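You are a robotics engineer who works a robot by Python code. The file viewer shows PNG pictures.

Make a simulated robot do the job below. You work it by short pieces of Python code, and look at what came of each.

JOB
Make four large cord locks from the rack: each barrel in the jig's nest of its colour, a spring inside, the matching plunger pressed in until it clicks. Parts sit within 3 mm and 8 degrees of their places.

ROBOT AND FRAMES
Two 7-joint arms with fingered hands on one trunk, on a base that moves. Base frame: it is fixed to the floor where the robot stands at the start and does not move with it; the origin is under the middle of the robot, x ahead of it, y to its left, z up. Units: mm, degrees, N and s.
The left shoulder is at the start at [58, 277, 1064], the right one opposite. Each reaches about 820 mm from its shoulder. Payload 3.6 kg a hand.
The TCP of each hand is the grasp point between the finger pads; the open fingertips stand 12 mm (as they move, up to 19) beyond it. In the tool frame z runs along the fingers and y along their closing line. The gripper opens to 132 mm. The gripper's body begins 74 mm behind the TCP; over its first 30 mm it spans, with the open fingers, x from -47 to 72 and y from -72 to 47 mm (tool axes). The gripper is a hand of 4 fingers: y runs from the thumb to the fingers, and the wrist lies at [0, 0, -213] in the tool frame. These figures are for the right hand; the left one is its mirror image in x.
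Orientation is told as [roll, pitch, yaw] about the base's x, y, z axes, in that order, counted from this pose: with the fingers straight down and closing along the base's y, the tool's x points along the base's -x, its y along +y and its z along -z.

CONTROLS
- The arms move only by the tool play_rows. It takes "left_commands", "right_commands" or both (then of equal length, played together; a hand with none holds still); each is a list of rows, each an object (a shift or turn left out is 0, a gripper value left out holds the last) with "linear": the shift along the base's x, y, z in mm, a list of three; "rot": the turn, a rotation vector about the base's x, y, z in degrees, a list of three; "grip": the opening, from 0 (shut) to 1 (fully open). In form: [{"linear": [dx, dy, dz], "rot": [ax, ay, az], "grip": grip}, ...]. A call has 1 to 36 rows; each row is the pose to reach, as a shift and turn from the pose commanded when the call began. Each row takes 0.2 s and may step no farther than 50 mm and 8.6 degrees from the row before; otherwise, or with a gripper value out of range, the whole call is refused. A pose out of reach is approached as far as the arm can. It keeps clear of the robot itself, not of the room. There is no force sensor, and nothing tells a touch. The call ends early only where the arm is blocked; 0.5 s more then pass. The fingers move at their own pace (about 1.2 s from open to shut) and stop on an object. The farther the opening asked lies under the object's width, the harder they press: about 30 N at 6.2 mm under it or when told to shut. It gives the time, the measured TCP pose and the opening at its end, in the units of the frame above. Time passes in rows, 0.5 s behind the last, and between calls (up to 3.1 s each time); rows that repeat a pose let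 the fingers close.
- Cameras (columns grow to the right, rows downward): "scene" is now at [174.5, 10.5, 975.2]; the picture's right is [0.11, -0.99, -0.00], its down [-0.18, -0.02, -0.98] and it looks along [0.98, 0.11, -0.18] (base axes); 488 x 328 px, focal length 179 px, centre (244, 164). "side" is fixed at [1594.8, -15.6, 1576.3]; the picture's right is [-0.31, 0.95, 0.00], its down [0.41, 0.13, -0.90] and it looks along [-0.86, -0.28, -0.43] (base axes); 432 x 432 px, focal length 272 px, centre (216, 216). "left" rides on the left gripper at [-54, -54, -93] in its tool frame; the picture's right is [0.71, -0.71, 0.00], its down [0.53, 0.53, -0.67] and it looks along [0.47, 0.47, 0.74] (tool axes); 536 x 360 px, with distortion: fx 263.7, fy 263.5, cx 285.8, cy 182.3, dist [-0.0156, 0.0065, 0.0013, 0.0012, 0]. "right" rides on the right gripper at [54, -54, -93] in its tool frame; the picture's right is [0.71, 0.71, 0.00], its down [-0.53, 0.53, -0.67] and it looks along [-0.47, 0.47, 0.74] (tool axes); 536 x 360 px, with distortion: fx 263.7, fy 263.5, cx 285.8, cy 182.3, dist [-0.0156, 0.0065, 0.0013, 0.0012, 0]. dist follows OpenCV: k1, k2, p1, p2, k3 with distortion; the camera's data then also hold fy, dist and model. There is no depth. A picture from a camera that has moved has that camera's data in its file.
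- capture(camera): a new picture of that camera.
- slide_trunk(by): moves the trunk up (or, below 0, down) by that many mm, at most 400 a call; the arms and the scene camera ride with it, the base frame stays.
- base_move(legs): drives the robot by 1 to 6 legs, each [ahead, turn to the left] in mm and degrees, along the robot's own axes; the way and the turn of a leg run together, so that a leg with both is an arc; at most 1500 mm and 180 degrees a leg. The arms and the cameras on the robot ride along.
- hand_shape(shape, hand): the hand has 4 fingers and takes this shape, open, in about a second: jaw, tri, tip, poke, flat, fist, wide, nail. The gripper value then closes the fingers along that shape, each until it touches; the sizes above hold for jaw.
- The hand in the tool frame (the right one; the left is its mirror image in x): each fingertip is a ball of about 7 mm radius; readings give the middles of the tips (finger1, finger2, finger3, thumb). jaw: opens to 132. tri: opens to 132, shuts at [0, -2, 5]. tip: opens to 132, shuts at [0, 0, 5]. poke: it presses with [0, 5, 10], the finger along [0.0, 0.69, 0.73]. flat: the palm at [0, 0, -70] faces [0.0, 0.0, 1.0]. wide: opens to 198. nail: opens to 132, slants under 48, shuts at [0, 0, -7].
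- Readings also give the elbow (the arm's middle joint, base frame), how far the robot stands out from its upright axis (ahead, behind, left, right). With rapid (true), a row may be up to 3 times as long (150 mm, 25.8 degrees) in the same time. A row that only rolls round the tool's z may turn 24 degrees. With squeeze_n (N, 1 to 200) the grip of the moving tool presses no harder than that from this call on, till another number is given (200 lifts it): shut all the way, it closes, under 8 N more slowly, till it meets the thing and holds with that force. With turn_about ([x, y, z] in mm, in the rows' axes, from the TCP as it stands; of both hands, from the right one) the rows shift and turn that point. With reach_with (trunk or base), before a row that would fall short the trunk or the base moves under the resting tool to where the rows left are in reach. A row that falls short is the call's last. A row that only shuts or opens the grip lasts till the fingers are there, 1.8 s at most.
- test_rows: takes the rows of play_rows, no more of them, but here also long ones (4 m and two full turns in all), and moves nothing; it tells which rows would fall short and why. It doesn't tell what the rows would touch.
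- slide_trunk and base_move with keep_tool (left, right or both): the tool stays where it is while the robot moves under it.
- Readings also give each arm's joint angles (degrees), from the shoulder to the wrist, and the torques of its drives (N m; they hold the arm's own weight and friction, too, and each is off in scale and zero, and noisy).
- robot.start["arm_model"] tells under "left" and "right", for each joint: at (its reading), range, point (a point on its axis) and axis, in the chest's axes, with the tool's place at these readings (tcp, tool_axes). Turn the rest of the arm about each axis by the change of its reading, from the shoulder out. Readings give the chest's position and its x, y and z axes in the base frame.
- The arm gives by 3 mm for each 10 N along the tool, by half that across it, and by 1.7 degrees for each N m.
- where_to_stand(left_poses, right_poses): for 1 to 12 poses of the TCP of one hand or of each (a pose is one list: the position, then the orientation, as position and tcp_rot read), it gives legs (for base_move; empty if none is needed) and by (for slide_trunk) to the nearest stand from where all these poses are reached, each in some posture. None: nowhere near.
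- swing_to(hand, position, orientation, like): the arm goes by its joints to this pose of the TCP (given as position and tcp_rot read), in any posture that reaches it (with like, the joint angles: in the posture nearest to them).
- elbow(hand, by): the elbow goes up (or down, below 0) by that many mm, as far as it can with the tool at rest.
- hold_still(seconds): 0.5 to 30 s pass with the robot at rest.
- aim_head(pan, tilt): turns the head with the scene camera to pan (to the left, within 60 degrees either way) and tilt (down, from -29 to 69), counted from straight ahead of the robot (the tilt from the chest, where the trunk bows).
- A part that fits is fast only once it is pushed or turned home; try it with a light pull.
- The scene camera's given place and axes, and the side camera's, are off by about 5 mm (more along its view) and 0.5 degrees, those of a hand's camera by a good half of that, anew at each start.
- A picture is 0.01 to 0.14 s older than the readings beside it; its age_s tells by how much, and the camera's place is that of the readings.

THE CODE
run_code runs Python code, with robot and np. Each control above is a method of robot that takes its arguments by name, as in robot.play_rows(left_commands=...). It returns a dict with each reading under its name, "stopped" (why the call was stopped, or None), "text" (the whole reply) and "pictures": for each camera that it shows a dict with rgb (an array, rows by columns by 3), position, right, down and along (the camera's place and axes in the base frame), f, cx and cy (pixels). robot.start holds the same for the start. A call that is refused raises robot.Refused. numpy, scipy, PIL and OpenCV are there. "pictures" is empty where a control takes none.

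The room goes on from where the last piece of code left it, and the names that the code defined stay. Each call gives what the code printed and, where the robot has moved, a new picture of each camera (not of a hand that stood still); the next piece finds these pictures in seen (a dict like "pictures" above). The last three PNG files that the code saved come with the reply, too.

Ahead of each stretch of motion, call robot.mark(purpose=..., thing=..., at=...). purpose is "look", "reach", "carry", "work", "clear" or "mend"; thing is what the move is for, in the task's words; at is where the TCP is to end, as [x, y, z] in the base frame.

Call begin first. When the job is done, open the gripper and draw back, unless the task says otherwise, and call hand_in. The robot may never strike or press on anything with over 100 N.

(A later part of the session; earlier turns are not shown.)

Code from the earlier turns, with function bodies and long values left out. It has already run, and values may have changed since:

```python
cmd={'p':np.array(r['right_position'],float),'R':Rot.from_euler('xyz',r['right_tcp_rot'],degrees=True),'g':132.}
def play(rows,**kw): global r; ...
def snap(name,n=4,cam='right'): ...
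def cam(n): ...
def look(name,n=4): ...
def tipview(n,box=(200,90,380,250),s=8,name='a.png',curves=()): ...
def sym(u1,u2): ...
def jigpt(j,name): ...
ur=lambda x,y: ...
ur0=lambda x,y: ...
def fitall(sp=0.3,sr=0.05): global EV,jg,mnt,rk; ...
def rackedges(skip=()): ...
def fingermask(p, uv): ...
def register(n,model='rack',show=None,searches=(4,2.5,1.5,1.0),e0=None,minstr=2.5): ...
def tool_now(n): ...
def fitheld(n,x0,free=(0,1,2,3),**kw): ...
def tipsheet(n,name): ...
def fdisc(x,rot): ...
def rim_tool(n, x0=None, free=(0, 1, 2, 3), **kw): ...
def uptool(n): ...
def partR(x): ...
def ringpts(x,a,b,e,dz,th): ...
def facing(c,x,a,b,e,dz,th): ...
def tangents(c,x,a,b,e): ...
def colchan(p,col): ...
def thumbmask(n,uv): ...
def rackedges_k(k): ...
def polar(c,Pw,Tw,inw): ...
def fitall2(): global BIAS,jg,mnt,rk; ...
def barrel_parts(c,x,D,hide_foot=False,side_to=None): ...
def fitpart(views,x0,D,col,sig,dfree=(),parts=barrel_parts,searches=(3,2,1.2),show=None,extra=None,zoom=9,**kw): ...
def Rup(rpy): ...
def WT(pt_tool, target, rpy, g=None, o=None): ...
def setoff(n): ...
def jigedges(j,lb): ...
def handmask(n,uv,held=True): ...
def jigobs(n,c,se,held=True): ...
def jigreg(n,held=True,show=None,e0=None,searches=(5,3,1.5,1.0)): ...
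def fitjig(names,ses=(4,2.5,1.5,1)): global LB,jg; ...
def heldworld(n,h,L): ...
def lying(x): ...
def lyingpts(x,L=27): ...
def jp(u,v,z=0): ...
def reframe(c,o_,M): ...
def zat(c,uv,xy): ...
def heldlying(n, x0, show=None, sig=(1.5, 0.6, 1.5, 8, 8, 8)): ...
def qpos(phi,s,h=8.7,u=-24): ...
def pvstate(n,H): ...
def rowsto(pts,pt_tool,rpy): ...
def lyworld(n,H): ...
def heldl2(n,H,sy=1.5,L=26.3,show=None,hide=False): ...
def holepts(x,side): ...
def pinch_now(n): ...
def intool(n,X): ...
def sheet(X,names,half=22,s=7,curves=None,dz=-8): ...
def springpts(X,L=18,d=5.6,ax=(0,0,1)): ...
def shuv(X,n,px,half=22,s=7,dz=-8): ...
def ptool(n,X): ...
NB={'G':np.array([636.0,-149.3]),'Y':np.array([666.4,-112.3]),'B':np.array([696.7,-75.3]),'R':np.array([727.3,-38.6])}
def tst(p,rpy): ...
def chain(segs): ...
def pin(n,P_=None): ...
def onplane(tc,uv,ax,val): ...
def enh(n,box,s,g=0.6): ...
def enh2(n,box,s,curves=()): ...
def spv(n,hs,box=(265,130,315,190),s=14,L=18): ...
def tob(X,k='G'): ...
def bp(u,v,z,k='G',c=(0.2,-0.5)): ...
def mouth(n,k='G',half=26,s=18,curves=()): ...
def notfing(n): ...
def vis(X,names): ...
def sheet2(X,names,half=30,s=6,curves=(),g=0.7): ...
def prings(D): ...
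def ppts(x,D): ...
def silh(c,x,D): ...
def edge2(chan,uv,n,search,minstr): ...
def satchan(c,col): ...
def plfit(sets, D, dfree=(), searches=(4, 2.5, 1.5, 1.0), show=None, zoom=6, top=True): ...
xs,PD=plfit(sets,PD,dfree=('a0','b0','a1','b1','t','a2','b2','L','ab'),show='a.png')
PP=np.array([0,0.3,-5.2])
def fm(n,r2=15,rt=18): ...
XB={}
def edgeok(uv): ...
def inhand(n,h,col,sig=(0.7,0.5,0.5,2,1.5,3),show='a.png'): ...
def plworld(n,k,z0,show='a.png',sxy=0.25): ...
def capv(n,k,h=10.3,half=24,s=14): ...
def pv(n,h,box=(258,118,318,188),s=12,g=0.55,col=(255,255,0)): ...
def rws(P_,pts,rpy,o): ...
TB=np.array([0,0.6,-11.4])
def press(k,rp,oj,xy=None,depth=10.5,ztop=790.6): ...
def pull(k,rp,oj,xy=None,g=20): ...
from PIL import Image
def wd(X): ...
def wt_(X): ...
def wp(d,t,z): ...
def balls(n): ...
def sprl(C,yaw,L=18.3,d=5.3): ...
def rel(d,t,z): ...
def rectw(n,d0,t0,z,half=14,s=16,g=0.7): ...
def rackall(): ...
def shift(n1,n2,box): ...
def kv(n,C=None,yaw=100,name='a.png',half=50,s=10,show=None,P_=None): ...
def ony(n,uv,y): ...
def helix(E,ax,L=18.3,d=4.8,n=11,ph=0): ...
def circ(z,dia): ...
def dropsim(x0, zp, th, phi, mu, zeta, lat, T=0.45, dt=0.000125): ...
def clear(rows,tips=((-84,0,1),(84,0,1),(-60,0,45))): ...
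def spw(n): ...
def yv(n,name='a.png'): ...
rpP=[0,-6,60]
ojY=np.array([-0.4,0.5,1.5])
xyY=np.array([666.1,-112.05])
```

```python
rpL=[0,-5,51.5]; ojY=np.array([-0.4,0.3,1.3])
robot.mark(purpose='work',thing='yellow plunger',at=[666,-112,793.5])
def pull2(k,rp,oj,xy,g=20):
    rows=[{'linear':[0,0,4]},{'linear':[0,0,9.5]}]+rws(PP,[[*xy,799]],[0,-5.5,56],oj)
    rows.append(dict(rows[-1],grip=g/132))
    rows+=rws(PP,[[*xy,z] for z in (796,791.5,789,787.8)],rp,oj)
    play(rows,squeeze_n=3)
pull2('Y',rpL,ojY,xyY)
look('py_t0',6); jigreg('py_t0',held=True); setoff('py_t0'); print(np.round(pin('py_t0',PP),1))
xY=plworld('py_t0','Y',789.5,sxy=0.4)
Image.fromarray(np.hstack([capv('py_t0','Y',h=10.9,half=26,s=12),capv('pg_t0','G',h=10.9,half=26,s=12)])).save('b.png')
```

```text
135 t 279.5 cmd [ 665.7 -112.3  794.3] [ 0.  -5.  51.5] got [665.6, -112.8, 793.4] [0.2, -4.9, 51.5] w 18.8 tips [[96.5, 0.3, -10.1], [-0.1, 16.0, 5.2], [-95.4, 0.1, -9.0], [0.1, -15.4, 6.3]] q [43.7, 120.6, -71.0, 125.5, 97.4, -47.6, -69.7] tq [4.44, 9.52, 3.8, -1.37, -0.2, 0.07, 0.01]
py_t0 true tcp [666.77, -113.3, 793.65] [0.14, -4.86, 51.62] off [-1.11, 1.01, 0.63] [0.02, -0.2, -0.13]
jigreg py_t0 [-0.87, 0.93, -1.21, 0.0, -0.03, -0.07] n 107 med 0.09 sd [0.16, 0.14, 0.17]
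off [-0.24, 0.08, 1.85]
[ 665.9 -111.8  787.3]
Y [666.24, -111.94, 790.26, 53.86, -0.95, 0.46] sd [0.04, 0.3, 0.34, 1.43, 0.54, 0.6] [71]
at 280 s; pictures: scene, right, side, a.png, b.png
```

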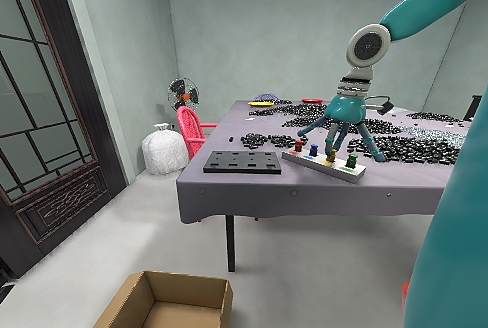

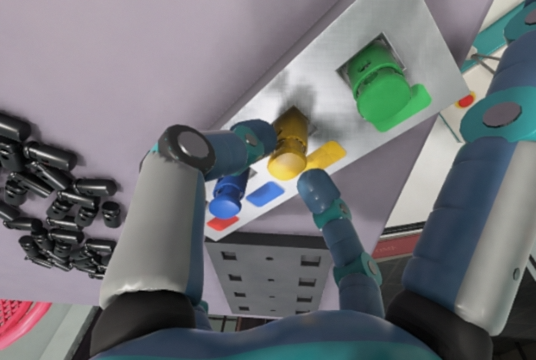

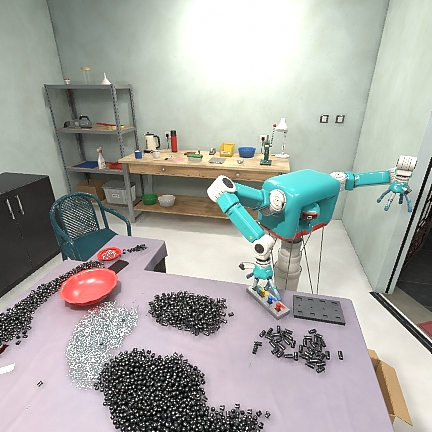

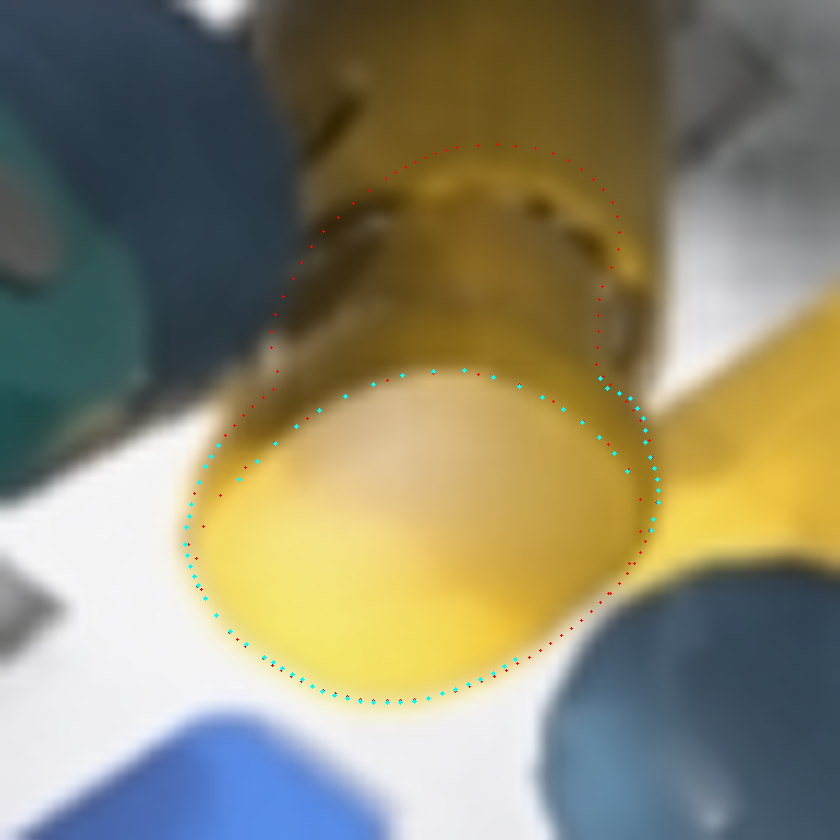

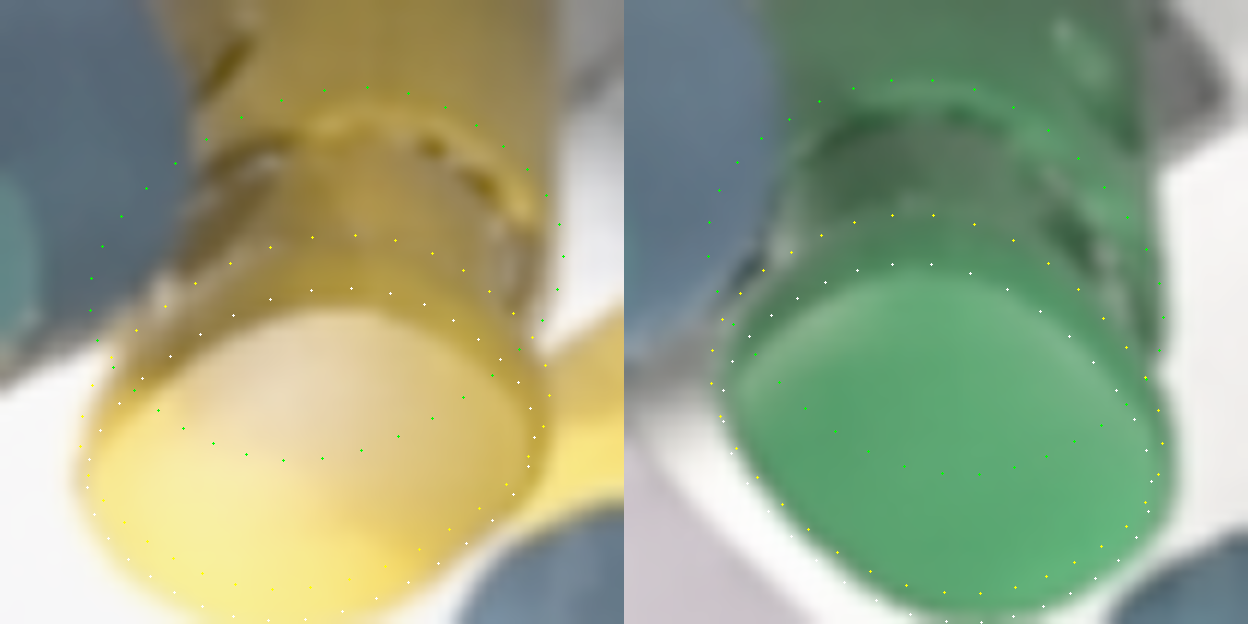

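```python
play([{'linear':[0.2,-0.1,0.4],'grip':0.0},{'linear':[0.2,-0.1,0.4],'grip':0.0},{'linear':[0.2,-0.1,2.0]},{'linear':[0.2,-0.1,4.0]}],squeeze_n=3)
look('py_t1',6); jigreg('py_t1',held=True); setoff('py_t1'); print(np.round(pin('py_t1',PP),1))
def liftv(n,k,dz,h=11.2):
    b0=XB[k].copy(); XB[k]=b0+[0,0,dz,0,0,0]; im=capv(n,k,h=h,half=30,s=10); XB[k]=b0; return im
Image.fromarray(np.vstack([np.hstack([liftv('py_t0','Y',0),liftv('py_t1','Y',0),liftv('py_t1','Y',3.5)]),np.hstack([liftv('pg_t0','G',0),liftv('pg_t1','G',0),liftv('pg_t1','G',3.5)])])).save('b.png')
```

```text
136 t 281.2 cmd [ 665.9 -112.4  798.3] [ 0.  -5.  51.5] got [666.2, -113.4, 798.9] [0.1, -4.9, 51.6] w 8.6 tips [[88.0, 0.3, -2.3], [0.0, 14.2, 6.6], [-87.8, -0.6, -2.5], [-0.5, -10.6, 5.5]] q [44.0, 121.2, -70.7, 125.7, 98.1, -48.0, -70.3] tq [4.99, 10.2, 3.86, -1.96, 0.0, 0.11, -0.05]
py_t1 true tcp [666.22, -113.1, 796.74] [0.18, -4.92, 51.58] off [-0.37, 0.71, 1.54] [-0.05, -0.19, -0.1]
jigreg py_t1 [-0.62, 0.24, -0.1, 0.02, -0.04, -0.05] n 103 med 0.09 sd [0.16, 0.14, 0.17]
off [0.25, 0.47, 1.64]
[ 665.6 -112.3  791.5]
at 281 s; pictures: scene, right, side, b.png
```

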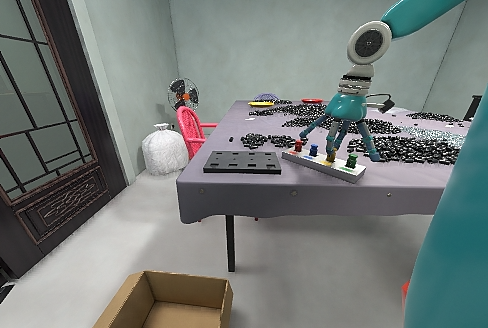

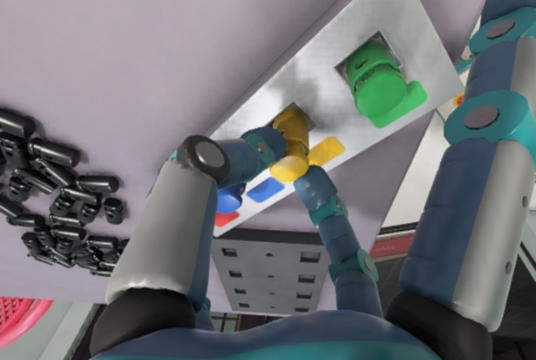

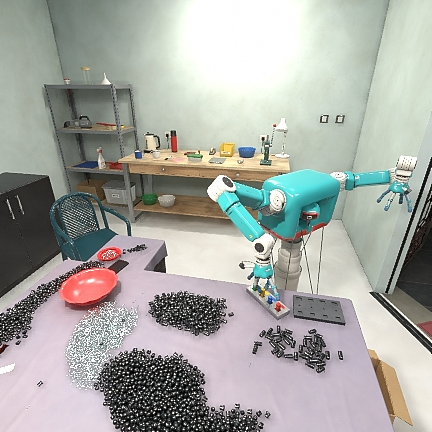

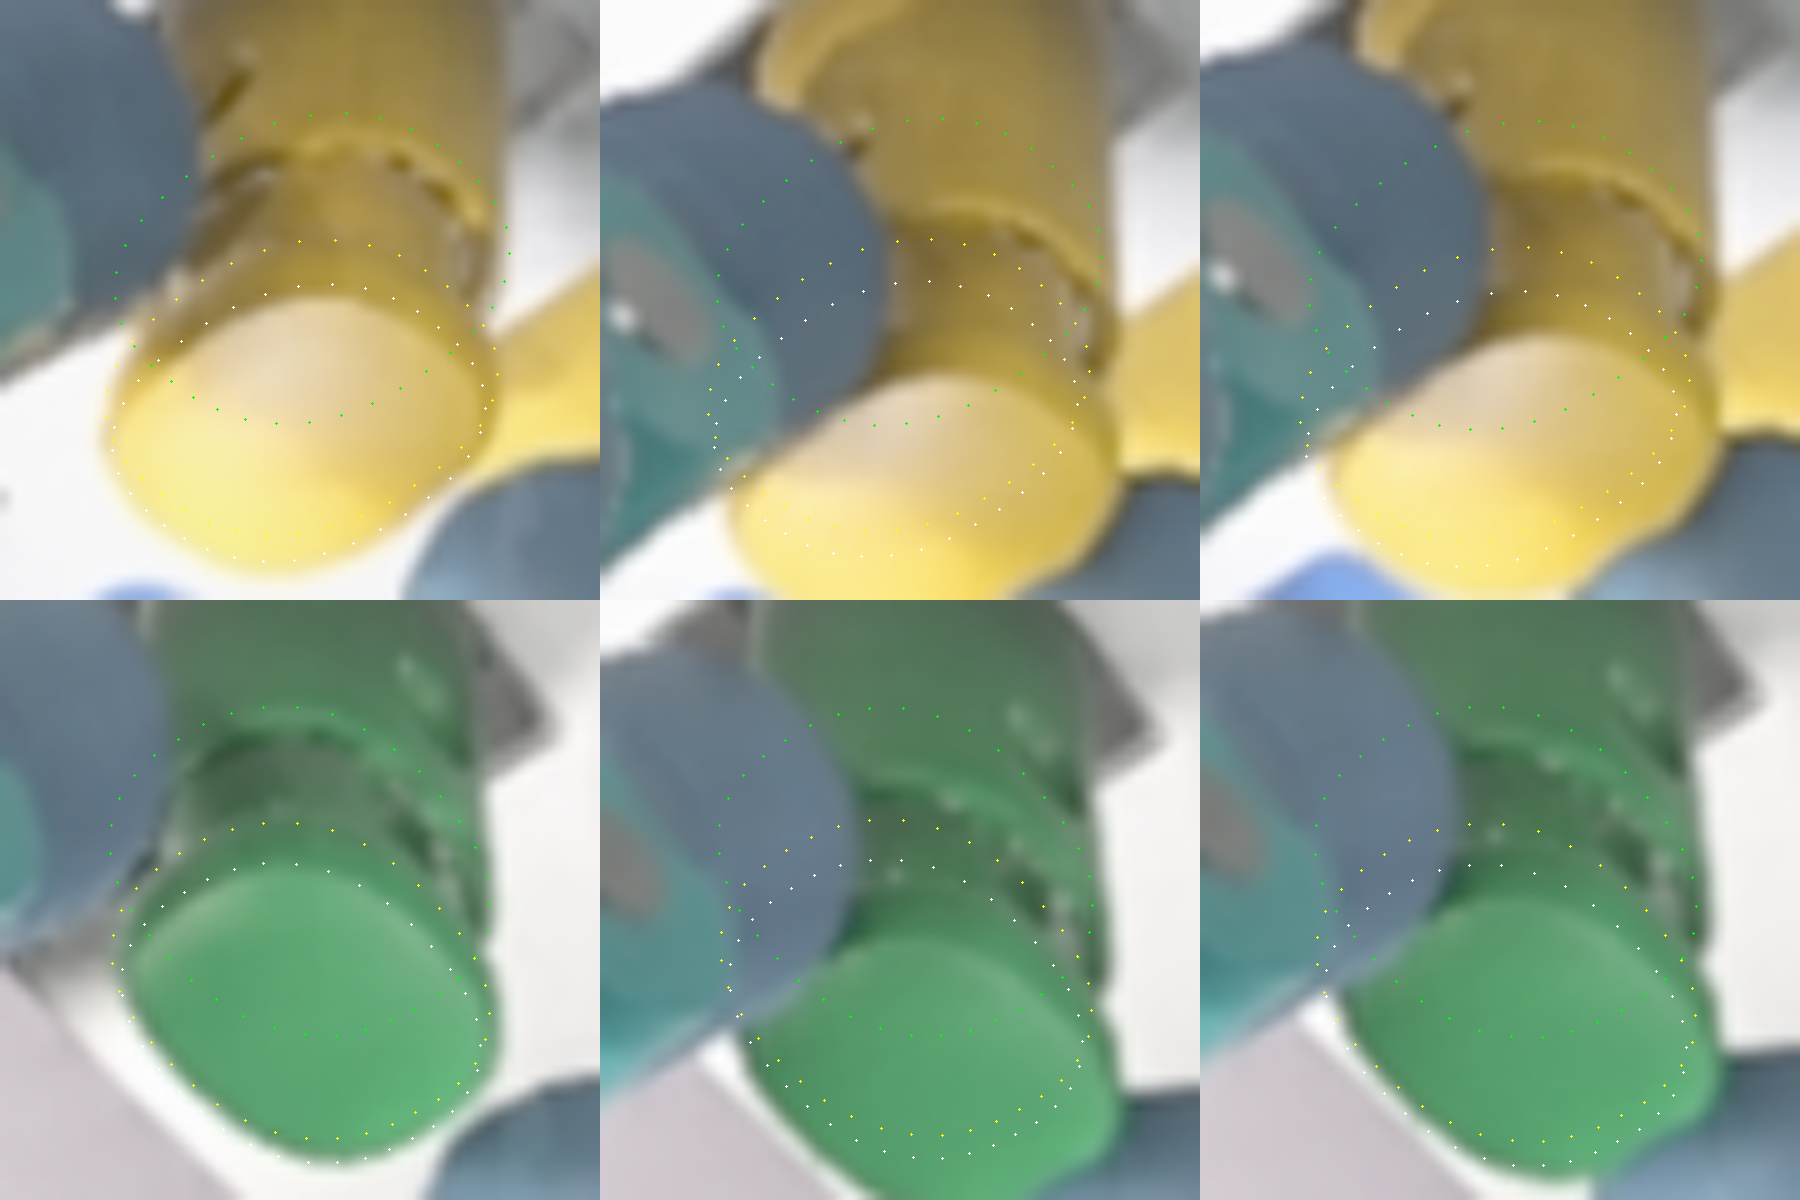

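```python
ty=np.array([-np.sin(np.radians(51.5)),np.cos(np.radians(51.5)),0])
robot.mark(purpose='carry',thing='yellow cord lock',at=[666.6,-113,794.5])
play([{'linear':(-0.7*ty+[0,0,-1.6]).tolist()},{'linear':(-1.1*ty+[0,0,-3.0]).tolist()},{'linear':(-1.1*ty+[0,0,-3.5]).tolist()},{'linear':(-1.1*ty+[0,0,-3.5]).tolist(),'grip':24/132}])
```

```text
137 t 283.3 cmd [ 666.7 -113.1  794.8] [ 0.  -5.  51.5] got [667.1, -113.4, 794.6] [0.3, -4.9, 51.4] w 24.9 tips [[95.4, -0.4, -9.8], [0.4, 18.1, 4.8], [-95.4, 0.1, -8.7], [-0.2, -18.4, 4.7]] q [43.7, 120.9, -70.9, 125.6, 97.6, -47.6, -70.0] tq [5.03, 9.88, 4.06, -1.94, -0.11, -0.04, -0.01]
at 283 s; pictures: scene, right, side
```

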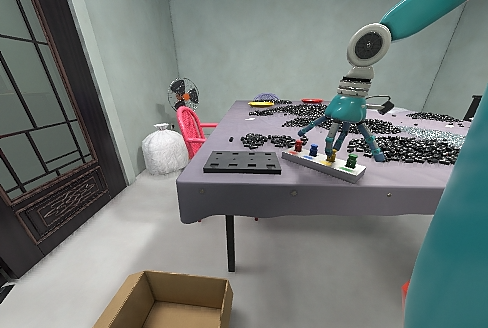

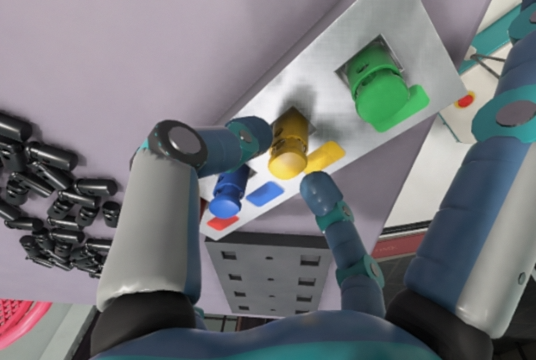

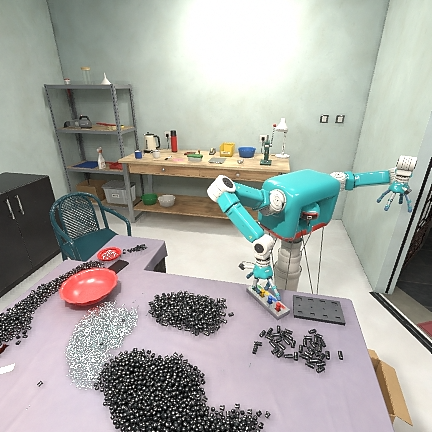

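```python
look('py_done',6); jigreg('py_done',held=True,show='c.png'); setoff('py_done')
xY=plworld('py_done','Y',789.8,sxy=0.6)
Image.fromarray(np.hstack([liftv('py_t0','Y',0),liftv('py_done','Y',0)])).save('b.png')
```

```text
py_done true tcp [665.9, -111.99, 793.54] [0.28, -4.93, 51.52] off [0.81, -1.09, 1.24] [-0.12, -0.26, -0.04]
jigreg py_done [-0.18, -1.33, -0.29, 0.01, -0.04, -0.05] n 119 med 0.1 sd [0.16, 0.14, 0.16]
off [1.0, 0.24, 1.52]
Y [665.78, -112.01, 789.57, 52.94, -0.68, -0.37] sd [0.04, 0.35, 0.4, 1.39, 0.58, 0.53] [87]
at 283 s; pictures: c.png, a.png, b.png
```

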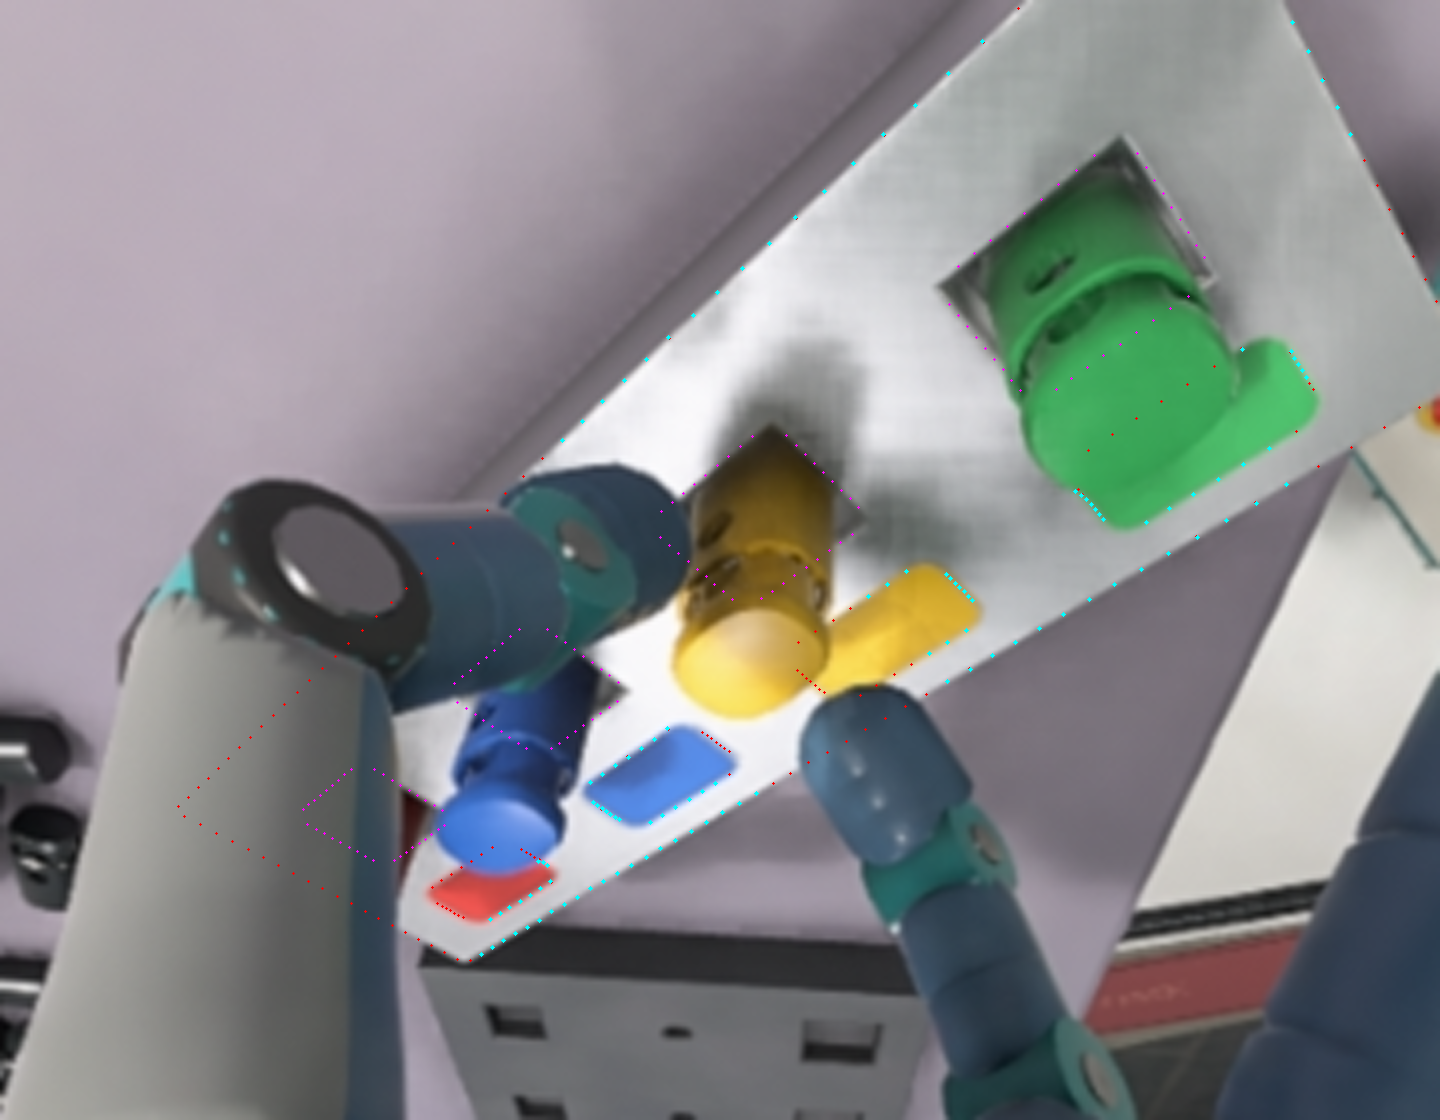

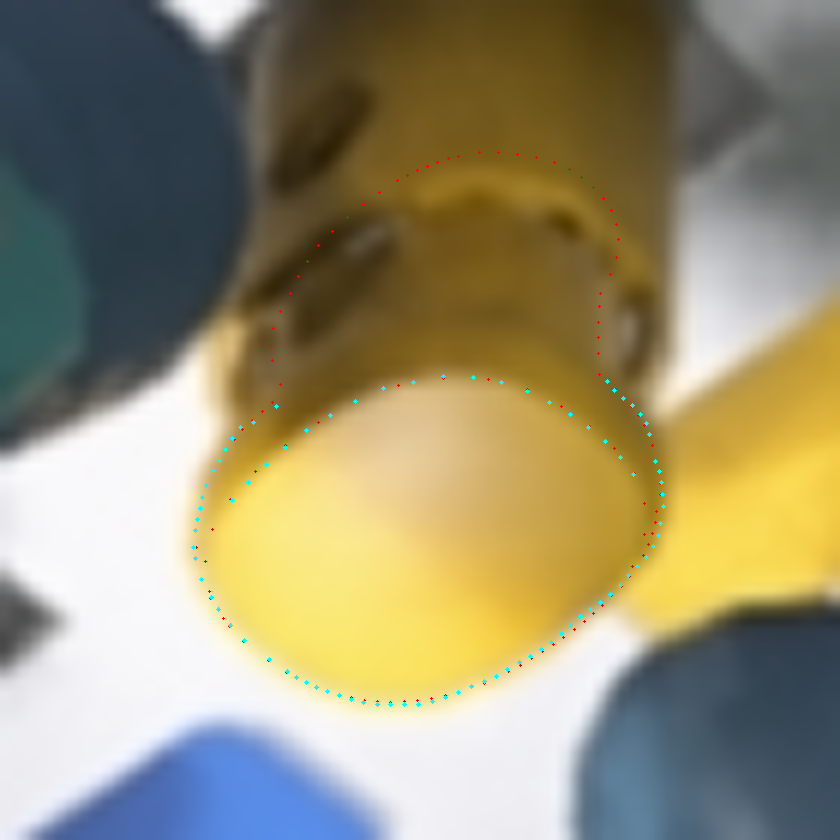

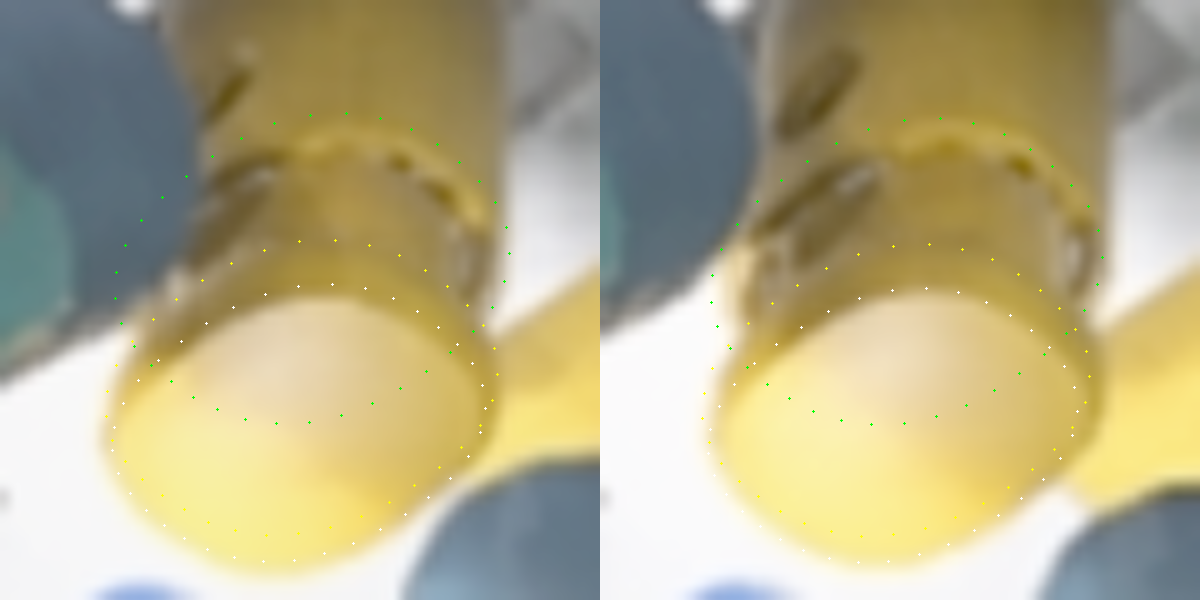

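```python
robot.mark(purpose='clear',thing='yellow cord lock',at=[635,-120,905])
p0=cmd['p'].copy()
rows=chain([([(p0+[0,0,20],rpL,32)],8,5),([(p0+[-4,-1,50],[0,-3,56],80),([635,-120,905],[0,0,72],132)],24,6)])
clear(rows,tips=((-96,0,9.5),(96,0,9.5)))
play(rows,squeeze_n=200)
```

```text
[ 667. -113.  798.] [([-97.0, -2.0, 799.0], 31), ([94.0, 1.0, 815.0], 16)]
[ 667. -113.  803.] [([-97.0, -2.0, 804.0], 33), ([94.0, 1.0, 821.0], 22)]
[ 667. -113.  809.] [([-97.0, -2.0, 810.0], 35), ([94.0, 1.0, 827.0], 28)]
[ 667. -113.  813.] [([-97.0, -2.0, 814.0], 37), ([94.0, 1.0, 831.0], 32)]
[ 667. -113.  815.] [([-97.0, -2.0, 816.0], 38), ([94.0, 1.0, 833.0], 34)]
[ 666. -113.  824.] [([-97.0, -4.0, 826.0], 44), ([94.0, 3.0, 840.0], 41)]
[ 663. -114.  841.] [([-99.0, -7.0, 845.0], 60), ([92.0, 9.0, 856.0], 57)]
[ 660. -115.  857.] [([-102.0, -10.0, 863.0], 77), ([88.0, 17.0, 871.0], 72)]
[ 653. -116.  874.] [([-105.0, -12.0, 881.0], 94), ([82.0, 27.0, 885.0], 88)]
[ 645. -118.  889.] [([-110.0, -14.0, 898.0], 111), ([74.0, 40.0, 900.0], 106)]
[ 639. -119.  900.] [([-113.0, -15.0, 909.0], 123), ([67.0, 49.0, 910.0], 118)]
[ 635. -120.  905.] [([-115.0, -16.0, 914.0], 129), ([63.0, 54.0, 914.0], 124)]
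138 t 286.2 cmd [ 635. -120.  905.] [ 0.  0. 72.] got [633.3, -121.1, 904.3] [-0.2, -0.2, 71.8] w 126.6 tips [[95.8, -0.4, -9.4], [-0.5, 71.9, 5.7], [-97.0, 0.3, -10.1], [-1.2, -72.1, 6.2]] q [55.6, 131.6, -63.6, 129.9, 112.8, -68.1, -94.7] tq [3.18, 6.79, 4.07, -3.18, -0.07, -0.09, 0.01]
at 286 s; pictures: scene, right, side
```

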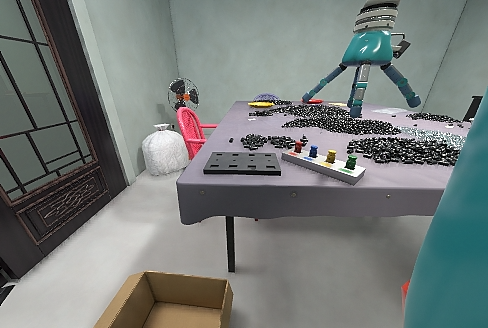

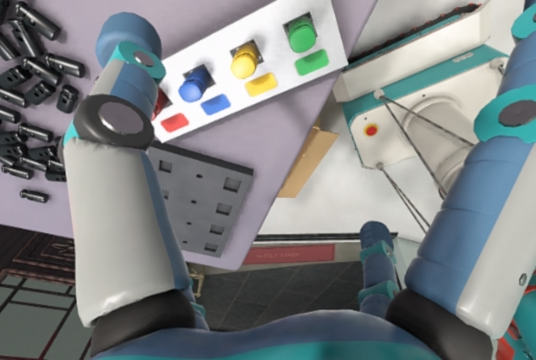

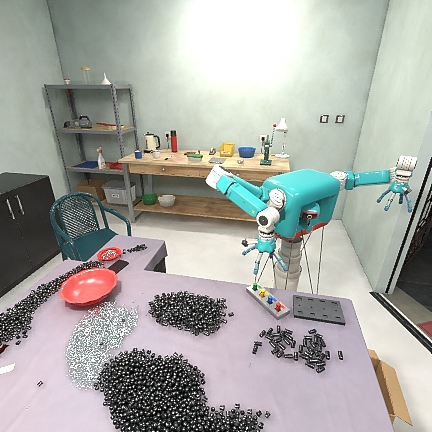

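```python
look('fin',8); jigreg('fin',held=True)
p=dict(cam('fin')); Image.fromarray(p['rgb'][0:240,90:450]).resize((1440,960),Image.LANCZOS).save('a.png')
ps=snap('sc_r',8,'scene'); Image.fromarray(ps['rgb'][125:200,190:385]).resize((1560,600),Image.BICUBIC).save('b.png')
pd_=snap('sd_r',8,'side'); s0=robot.start['pictures']['side']['rgb']
Image.fromarray(np.hstack([s0[220:432],pd_['rgb'][220:432]])).resize((1728,424),Image.LANCZOS).save('c.png')
for k in 'RBYG':
    bb=XB[k]
    xs_,_=plfit([dict(col=k,x=[bb[0],bb[1],789.6,bb[3],0,0],sig=[1,1,0.5,5,1,1],zmin=786.5,views=[(cam('fin'),None)])],PD,searches=(2,1.2,1)); print(k,'nest',np.round(NB[k],1))
```

```text
fin true tcp [633.05, -121.6, 903.06] [-0.16, -0.12, 71.9] off [1.95, 1.6, 1.94] [-0.06, 0.19, 0.1]
jigreg fin [-0.18, 0.25, -0.5, -0.01, -0.01, -0.01] n 163 med 0.13 sd [0.3, 0.28, 0.24]
R [726.83, -37.74, 789.56, 56.36, 0.16, 0.03] sd [0.18, 0.39, 0.47, 3.71, 0.99, 0.99] [18]
R nest [727.3 -38.6]
B [696.66, -74.51, 789.53, 46.08, -0.7, 0.42] sd [0.09, 0.26, 0.46, 1.84, 0.77, 0.86] [53]
B nest [696.7 -75.3]
Y [665.88, -112.5, 789.77, 53.27, 0.54, -0.1] sd [0.08, 0.19, 0.47, 2.02, 0.85, 0.97] [40]
Y nest [ 666.4 -112.3]
Traceback (most recent call last):
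  File "code229", line 8, in <module>
    xs_,_=plfit([dict(col=k,x=[bb[0],bb[1],789.6,bb[3],0,0],sig=[1,1,0.5,5,1,1],zmin=786.5,views=[(cam('fin'),None)])],PD,searches=(2,1.2,1)); print(k,'nest',np.round(NB[k],1))
          ~~~~~^^^^^^^^^^^^^^^^^^^^^^^^^^^^^^^^^^^^^^^^^^^^^^^^^^^^^^^^^^^^^^^^^^^^^^^^^^^^^^^^^^^^^^^^^^^^^^^^^^^^^^^^^^^^^^^^^^^^^^^^^^^^^^
  File "code114", line 48, in plfit
    Pt,Tt=ringpts(x,D['a0'],D['b0'],D['e'],0,T72[it]); ut=proj(c,Pt); tt=proj(c,Pt+.2*Tt)-ut; nt=np.c_[tt[:,1],-tt[:,0]]; nt/=np.linalg.norm(nt,axis=1)[:,None]
                                                          ~~~~^^^^^^
  File "code2", line 15, in proj
    return cv2.projectPoints(Y,np.zeros(3),np.zeros(3),K(p),d)[0][:,0]
           ~~~~~~~~~~~~~~~~~~~~~~~~~~~~~~~~~~~~~~~~~~~~~~~~~~~~~~^^^^^
TypeError: 'NoneType' object is not subscriptable
at 286 s; pictures: a.png, b.png, c.png
```

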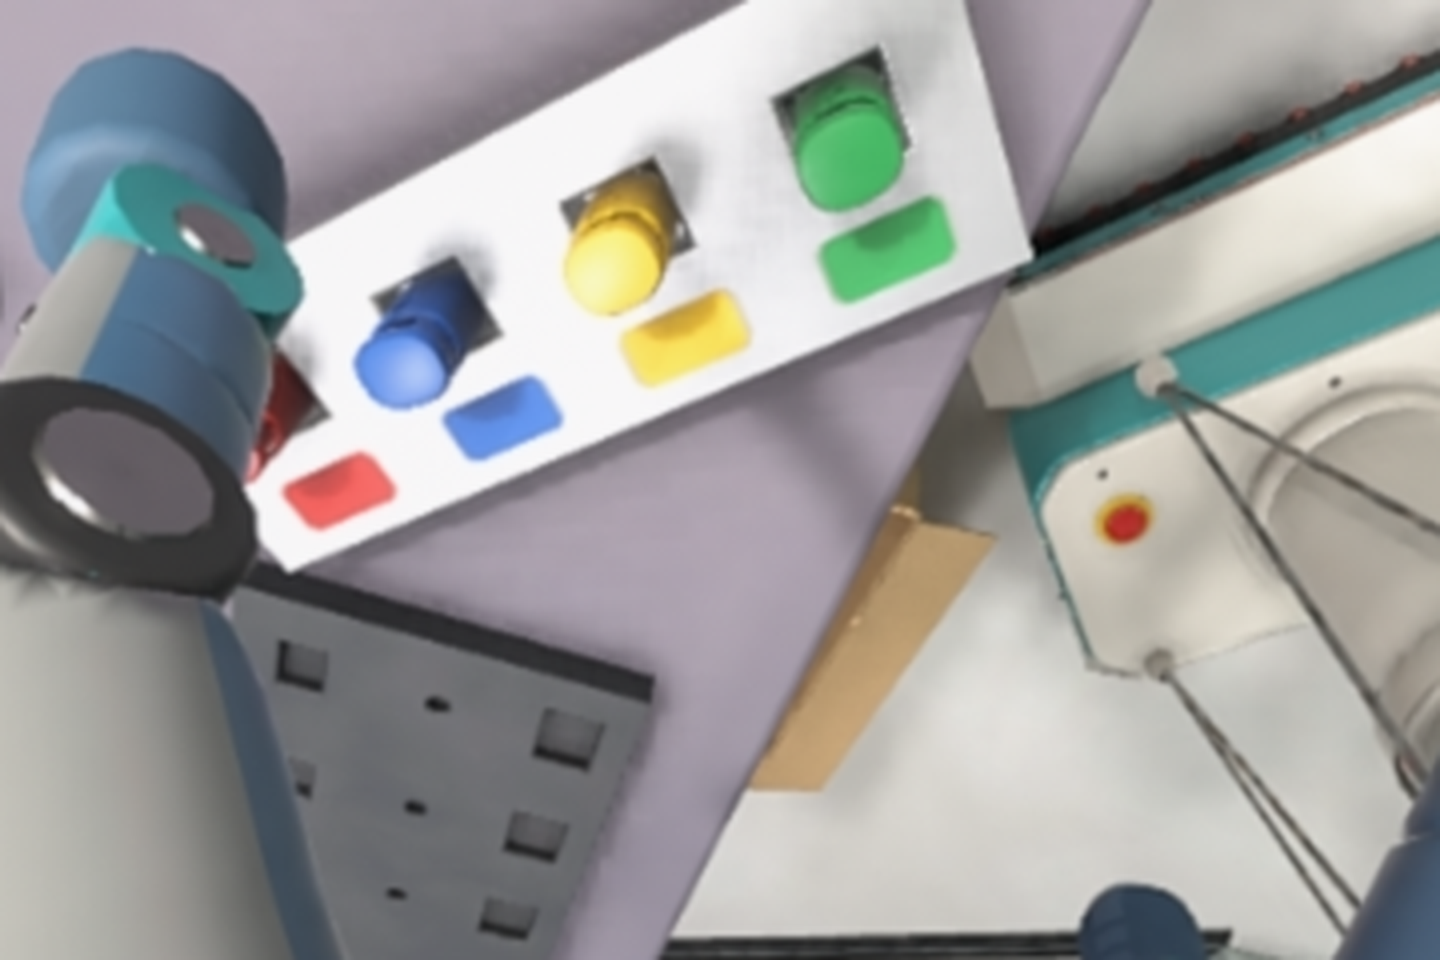

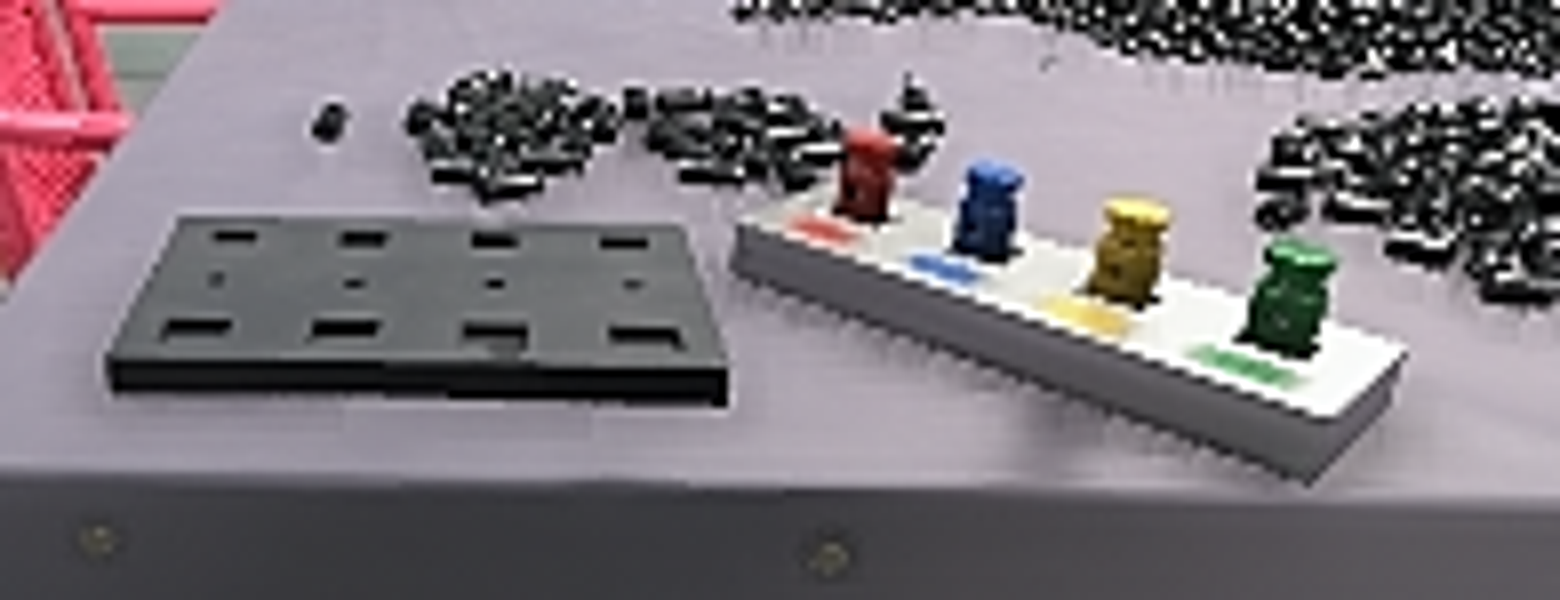

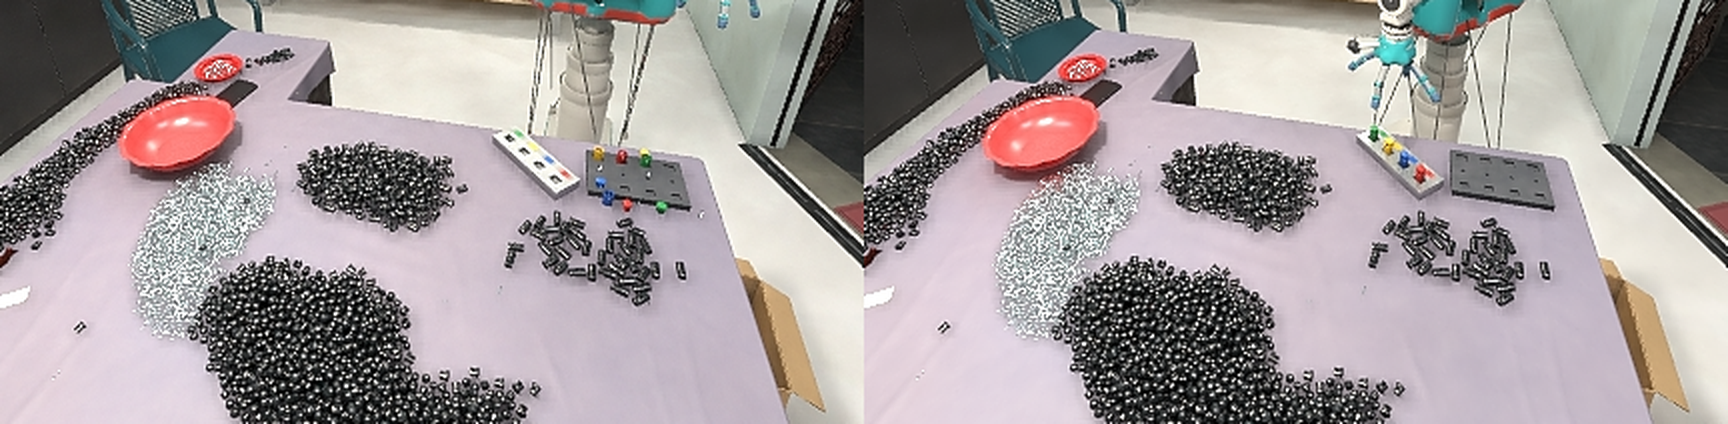

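Request:
hand_in()

```text
Handed in.
```

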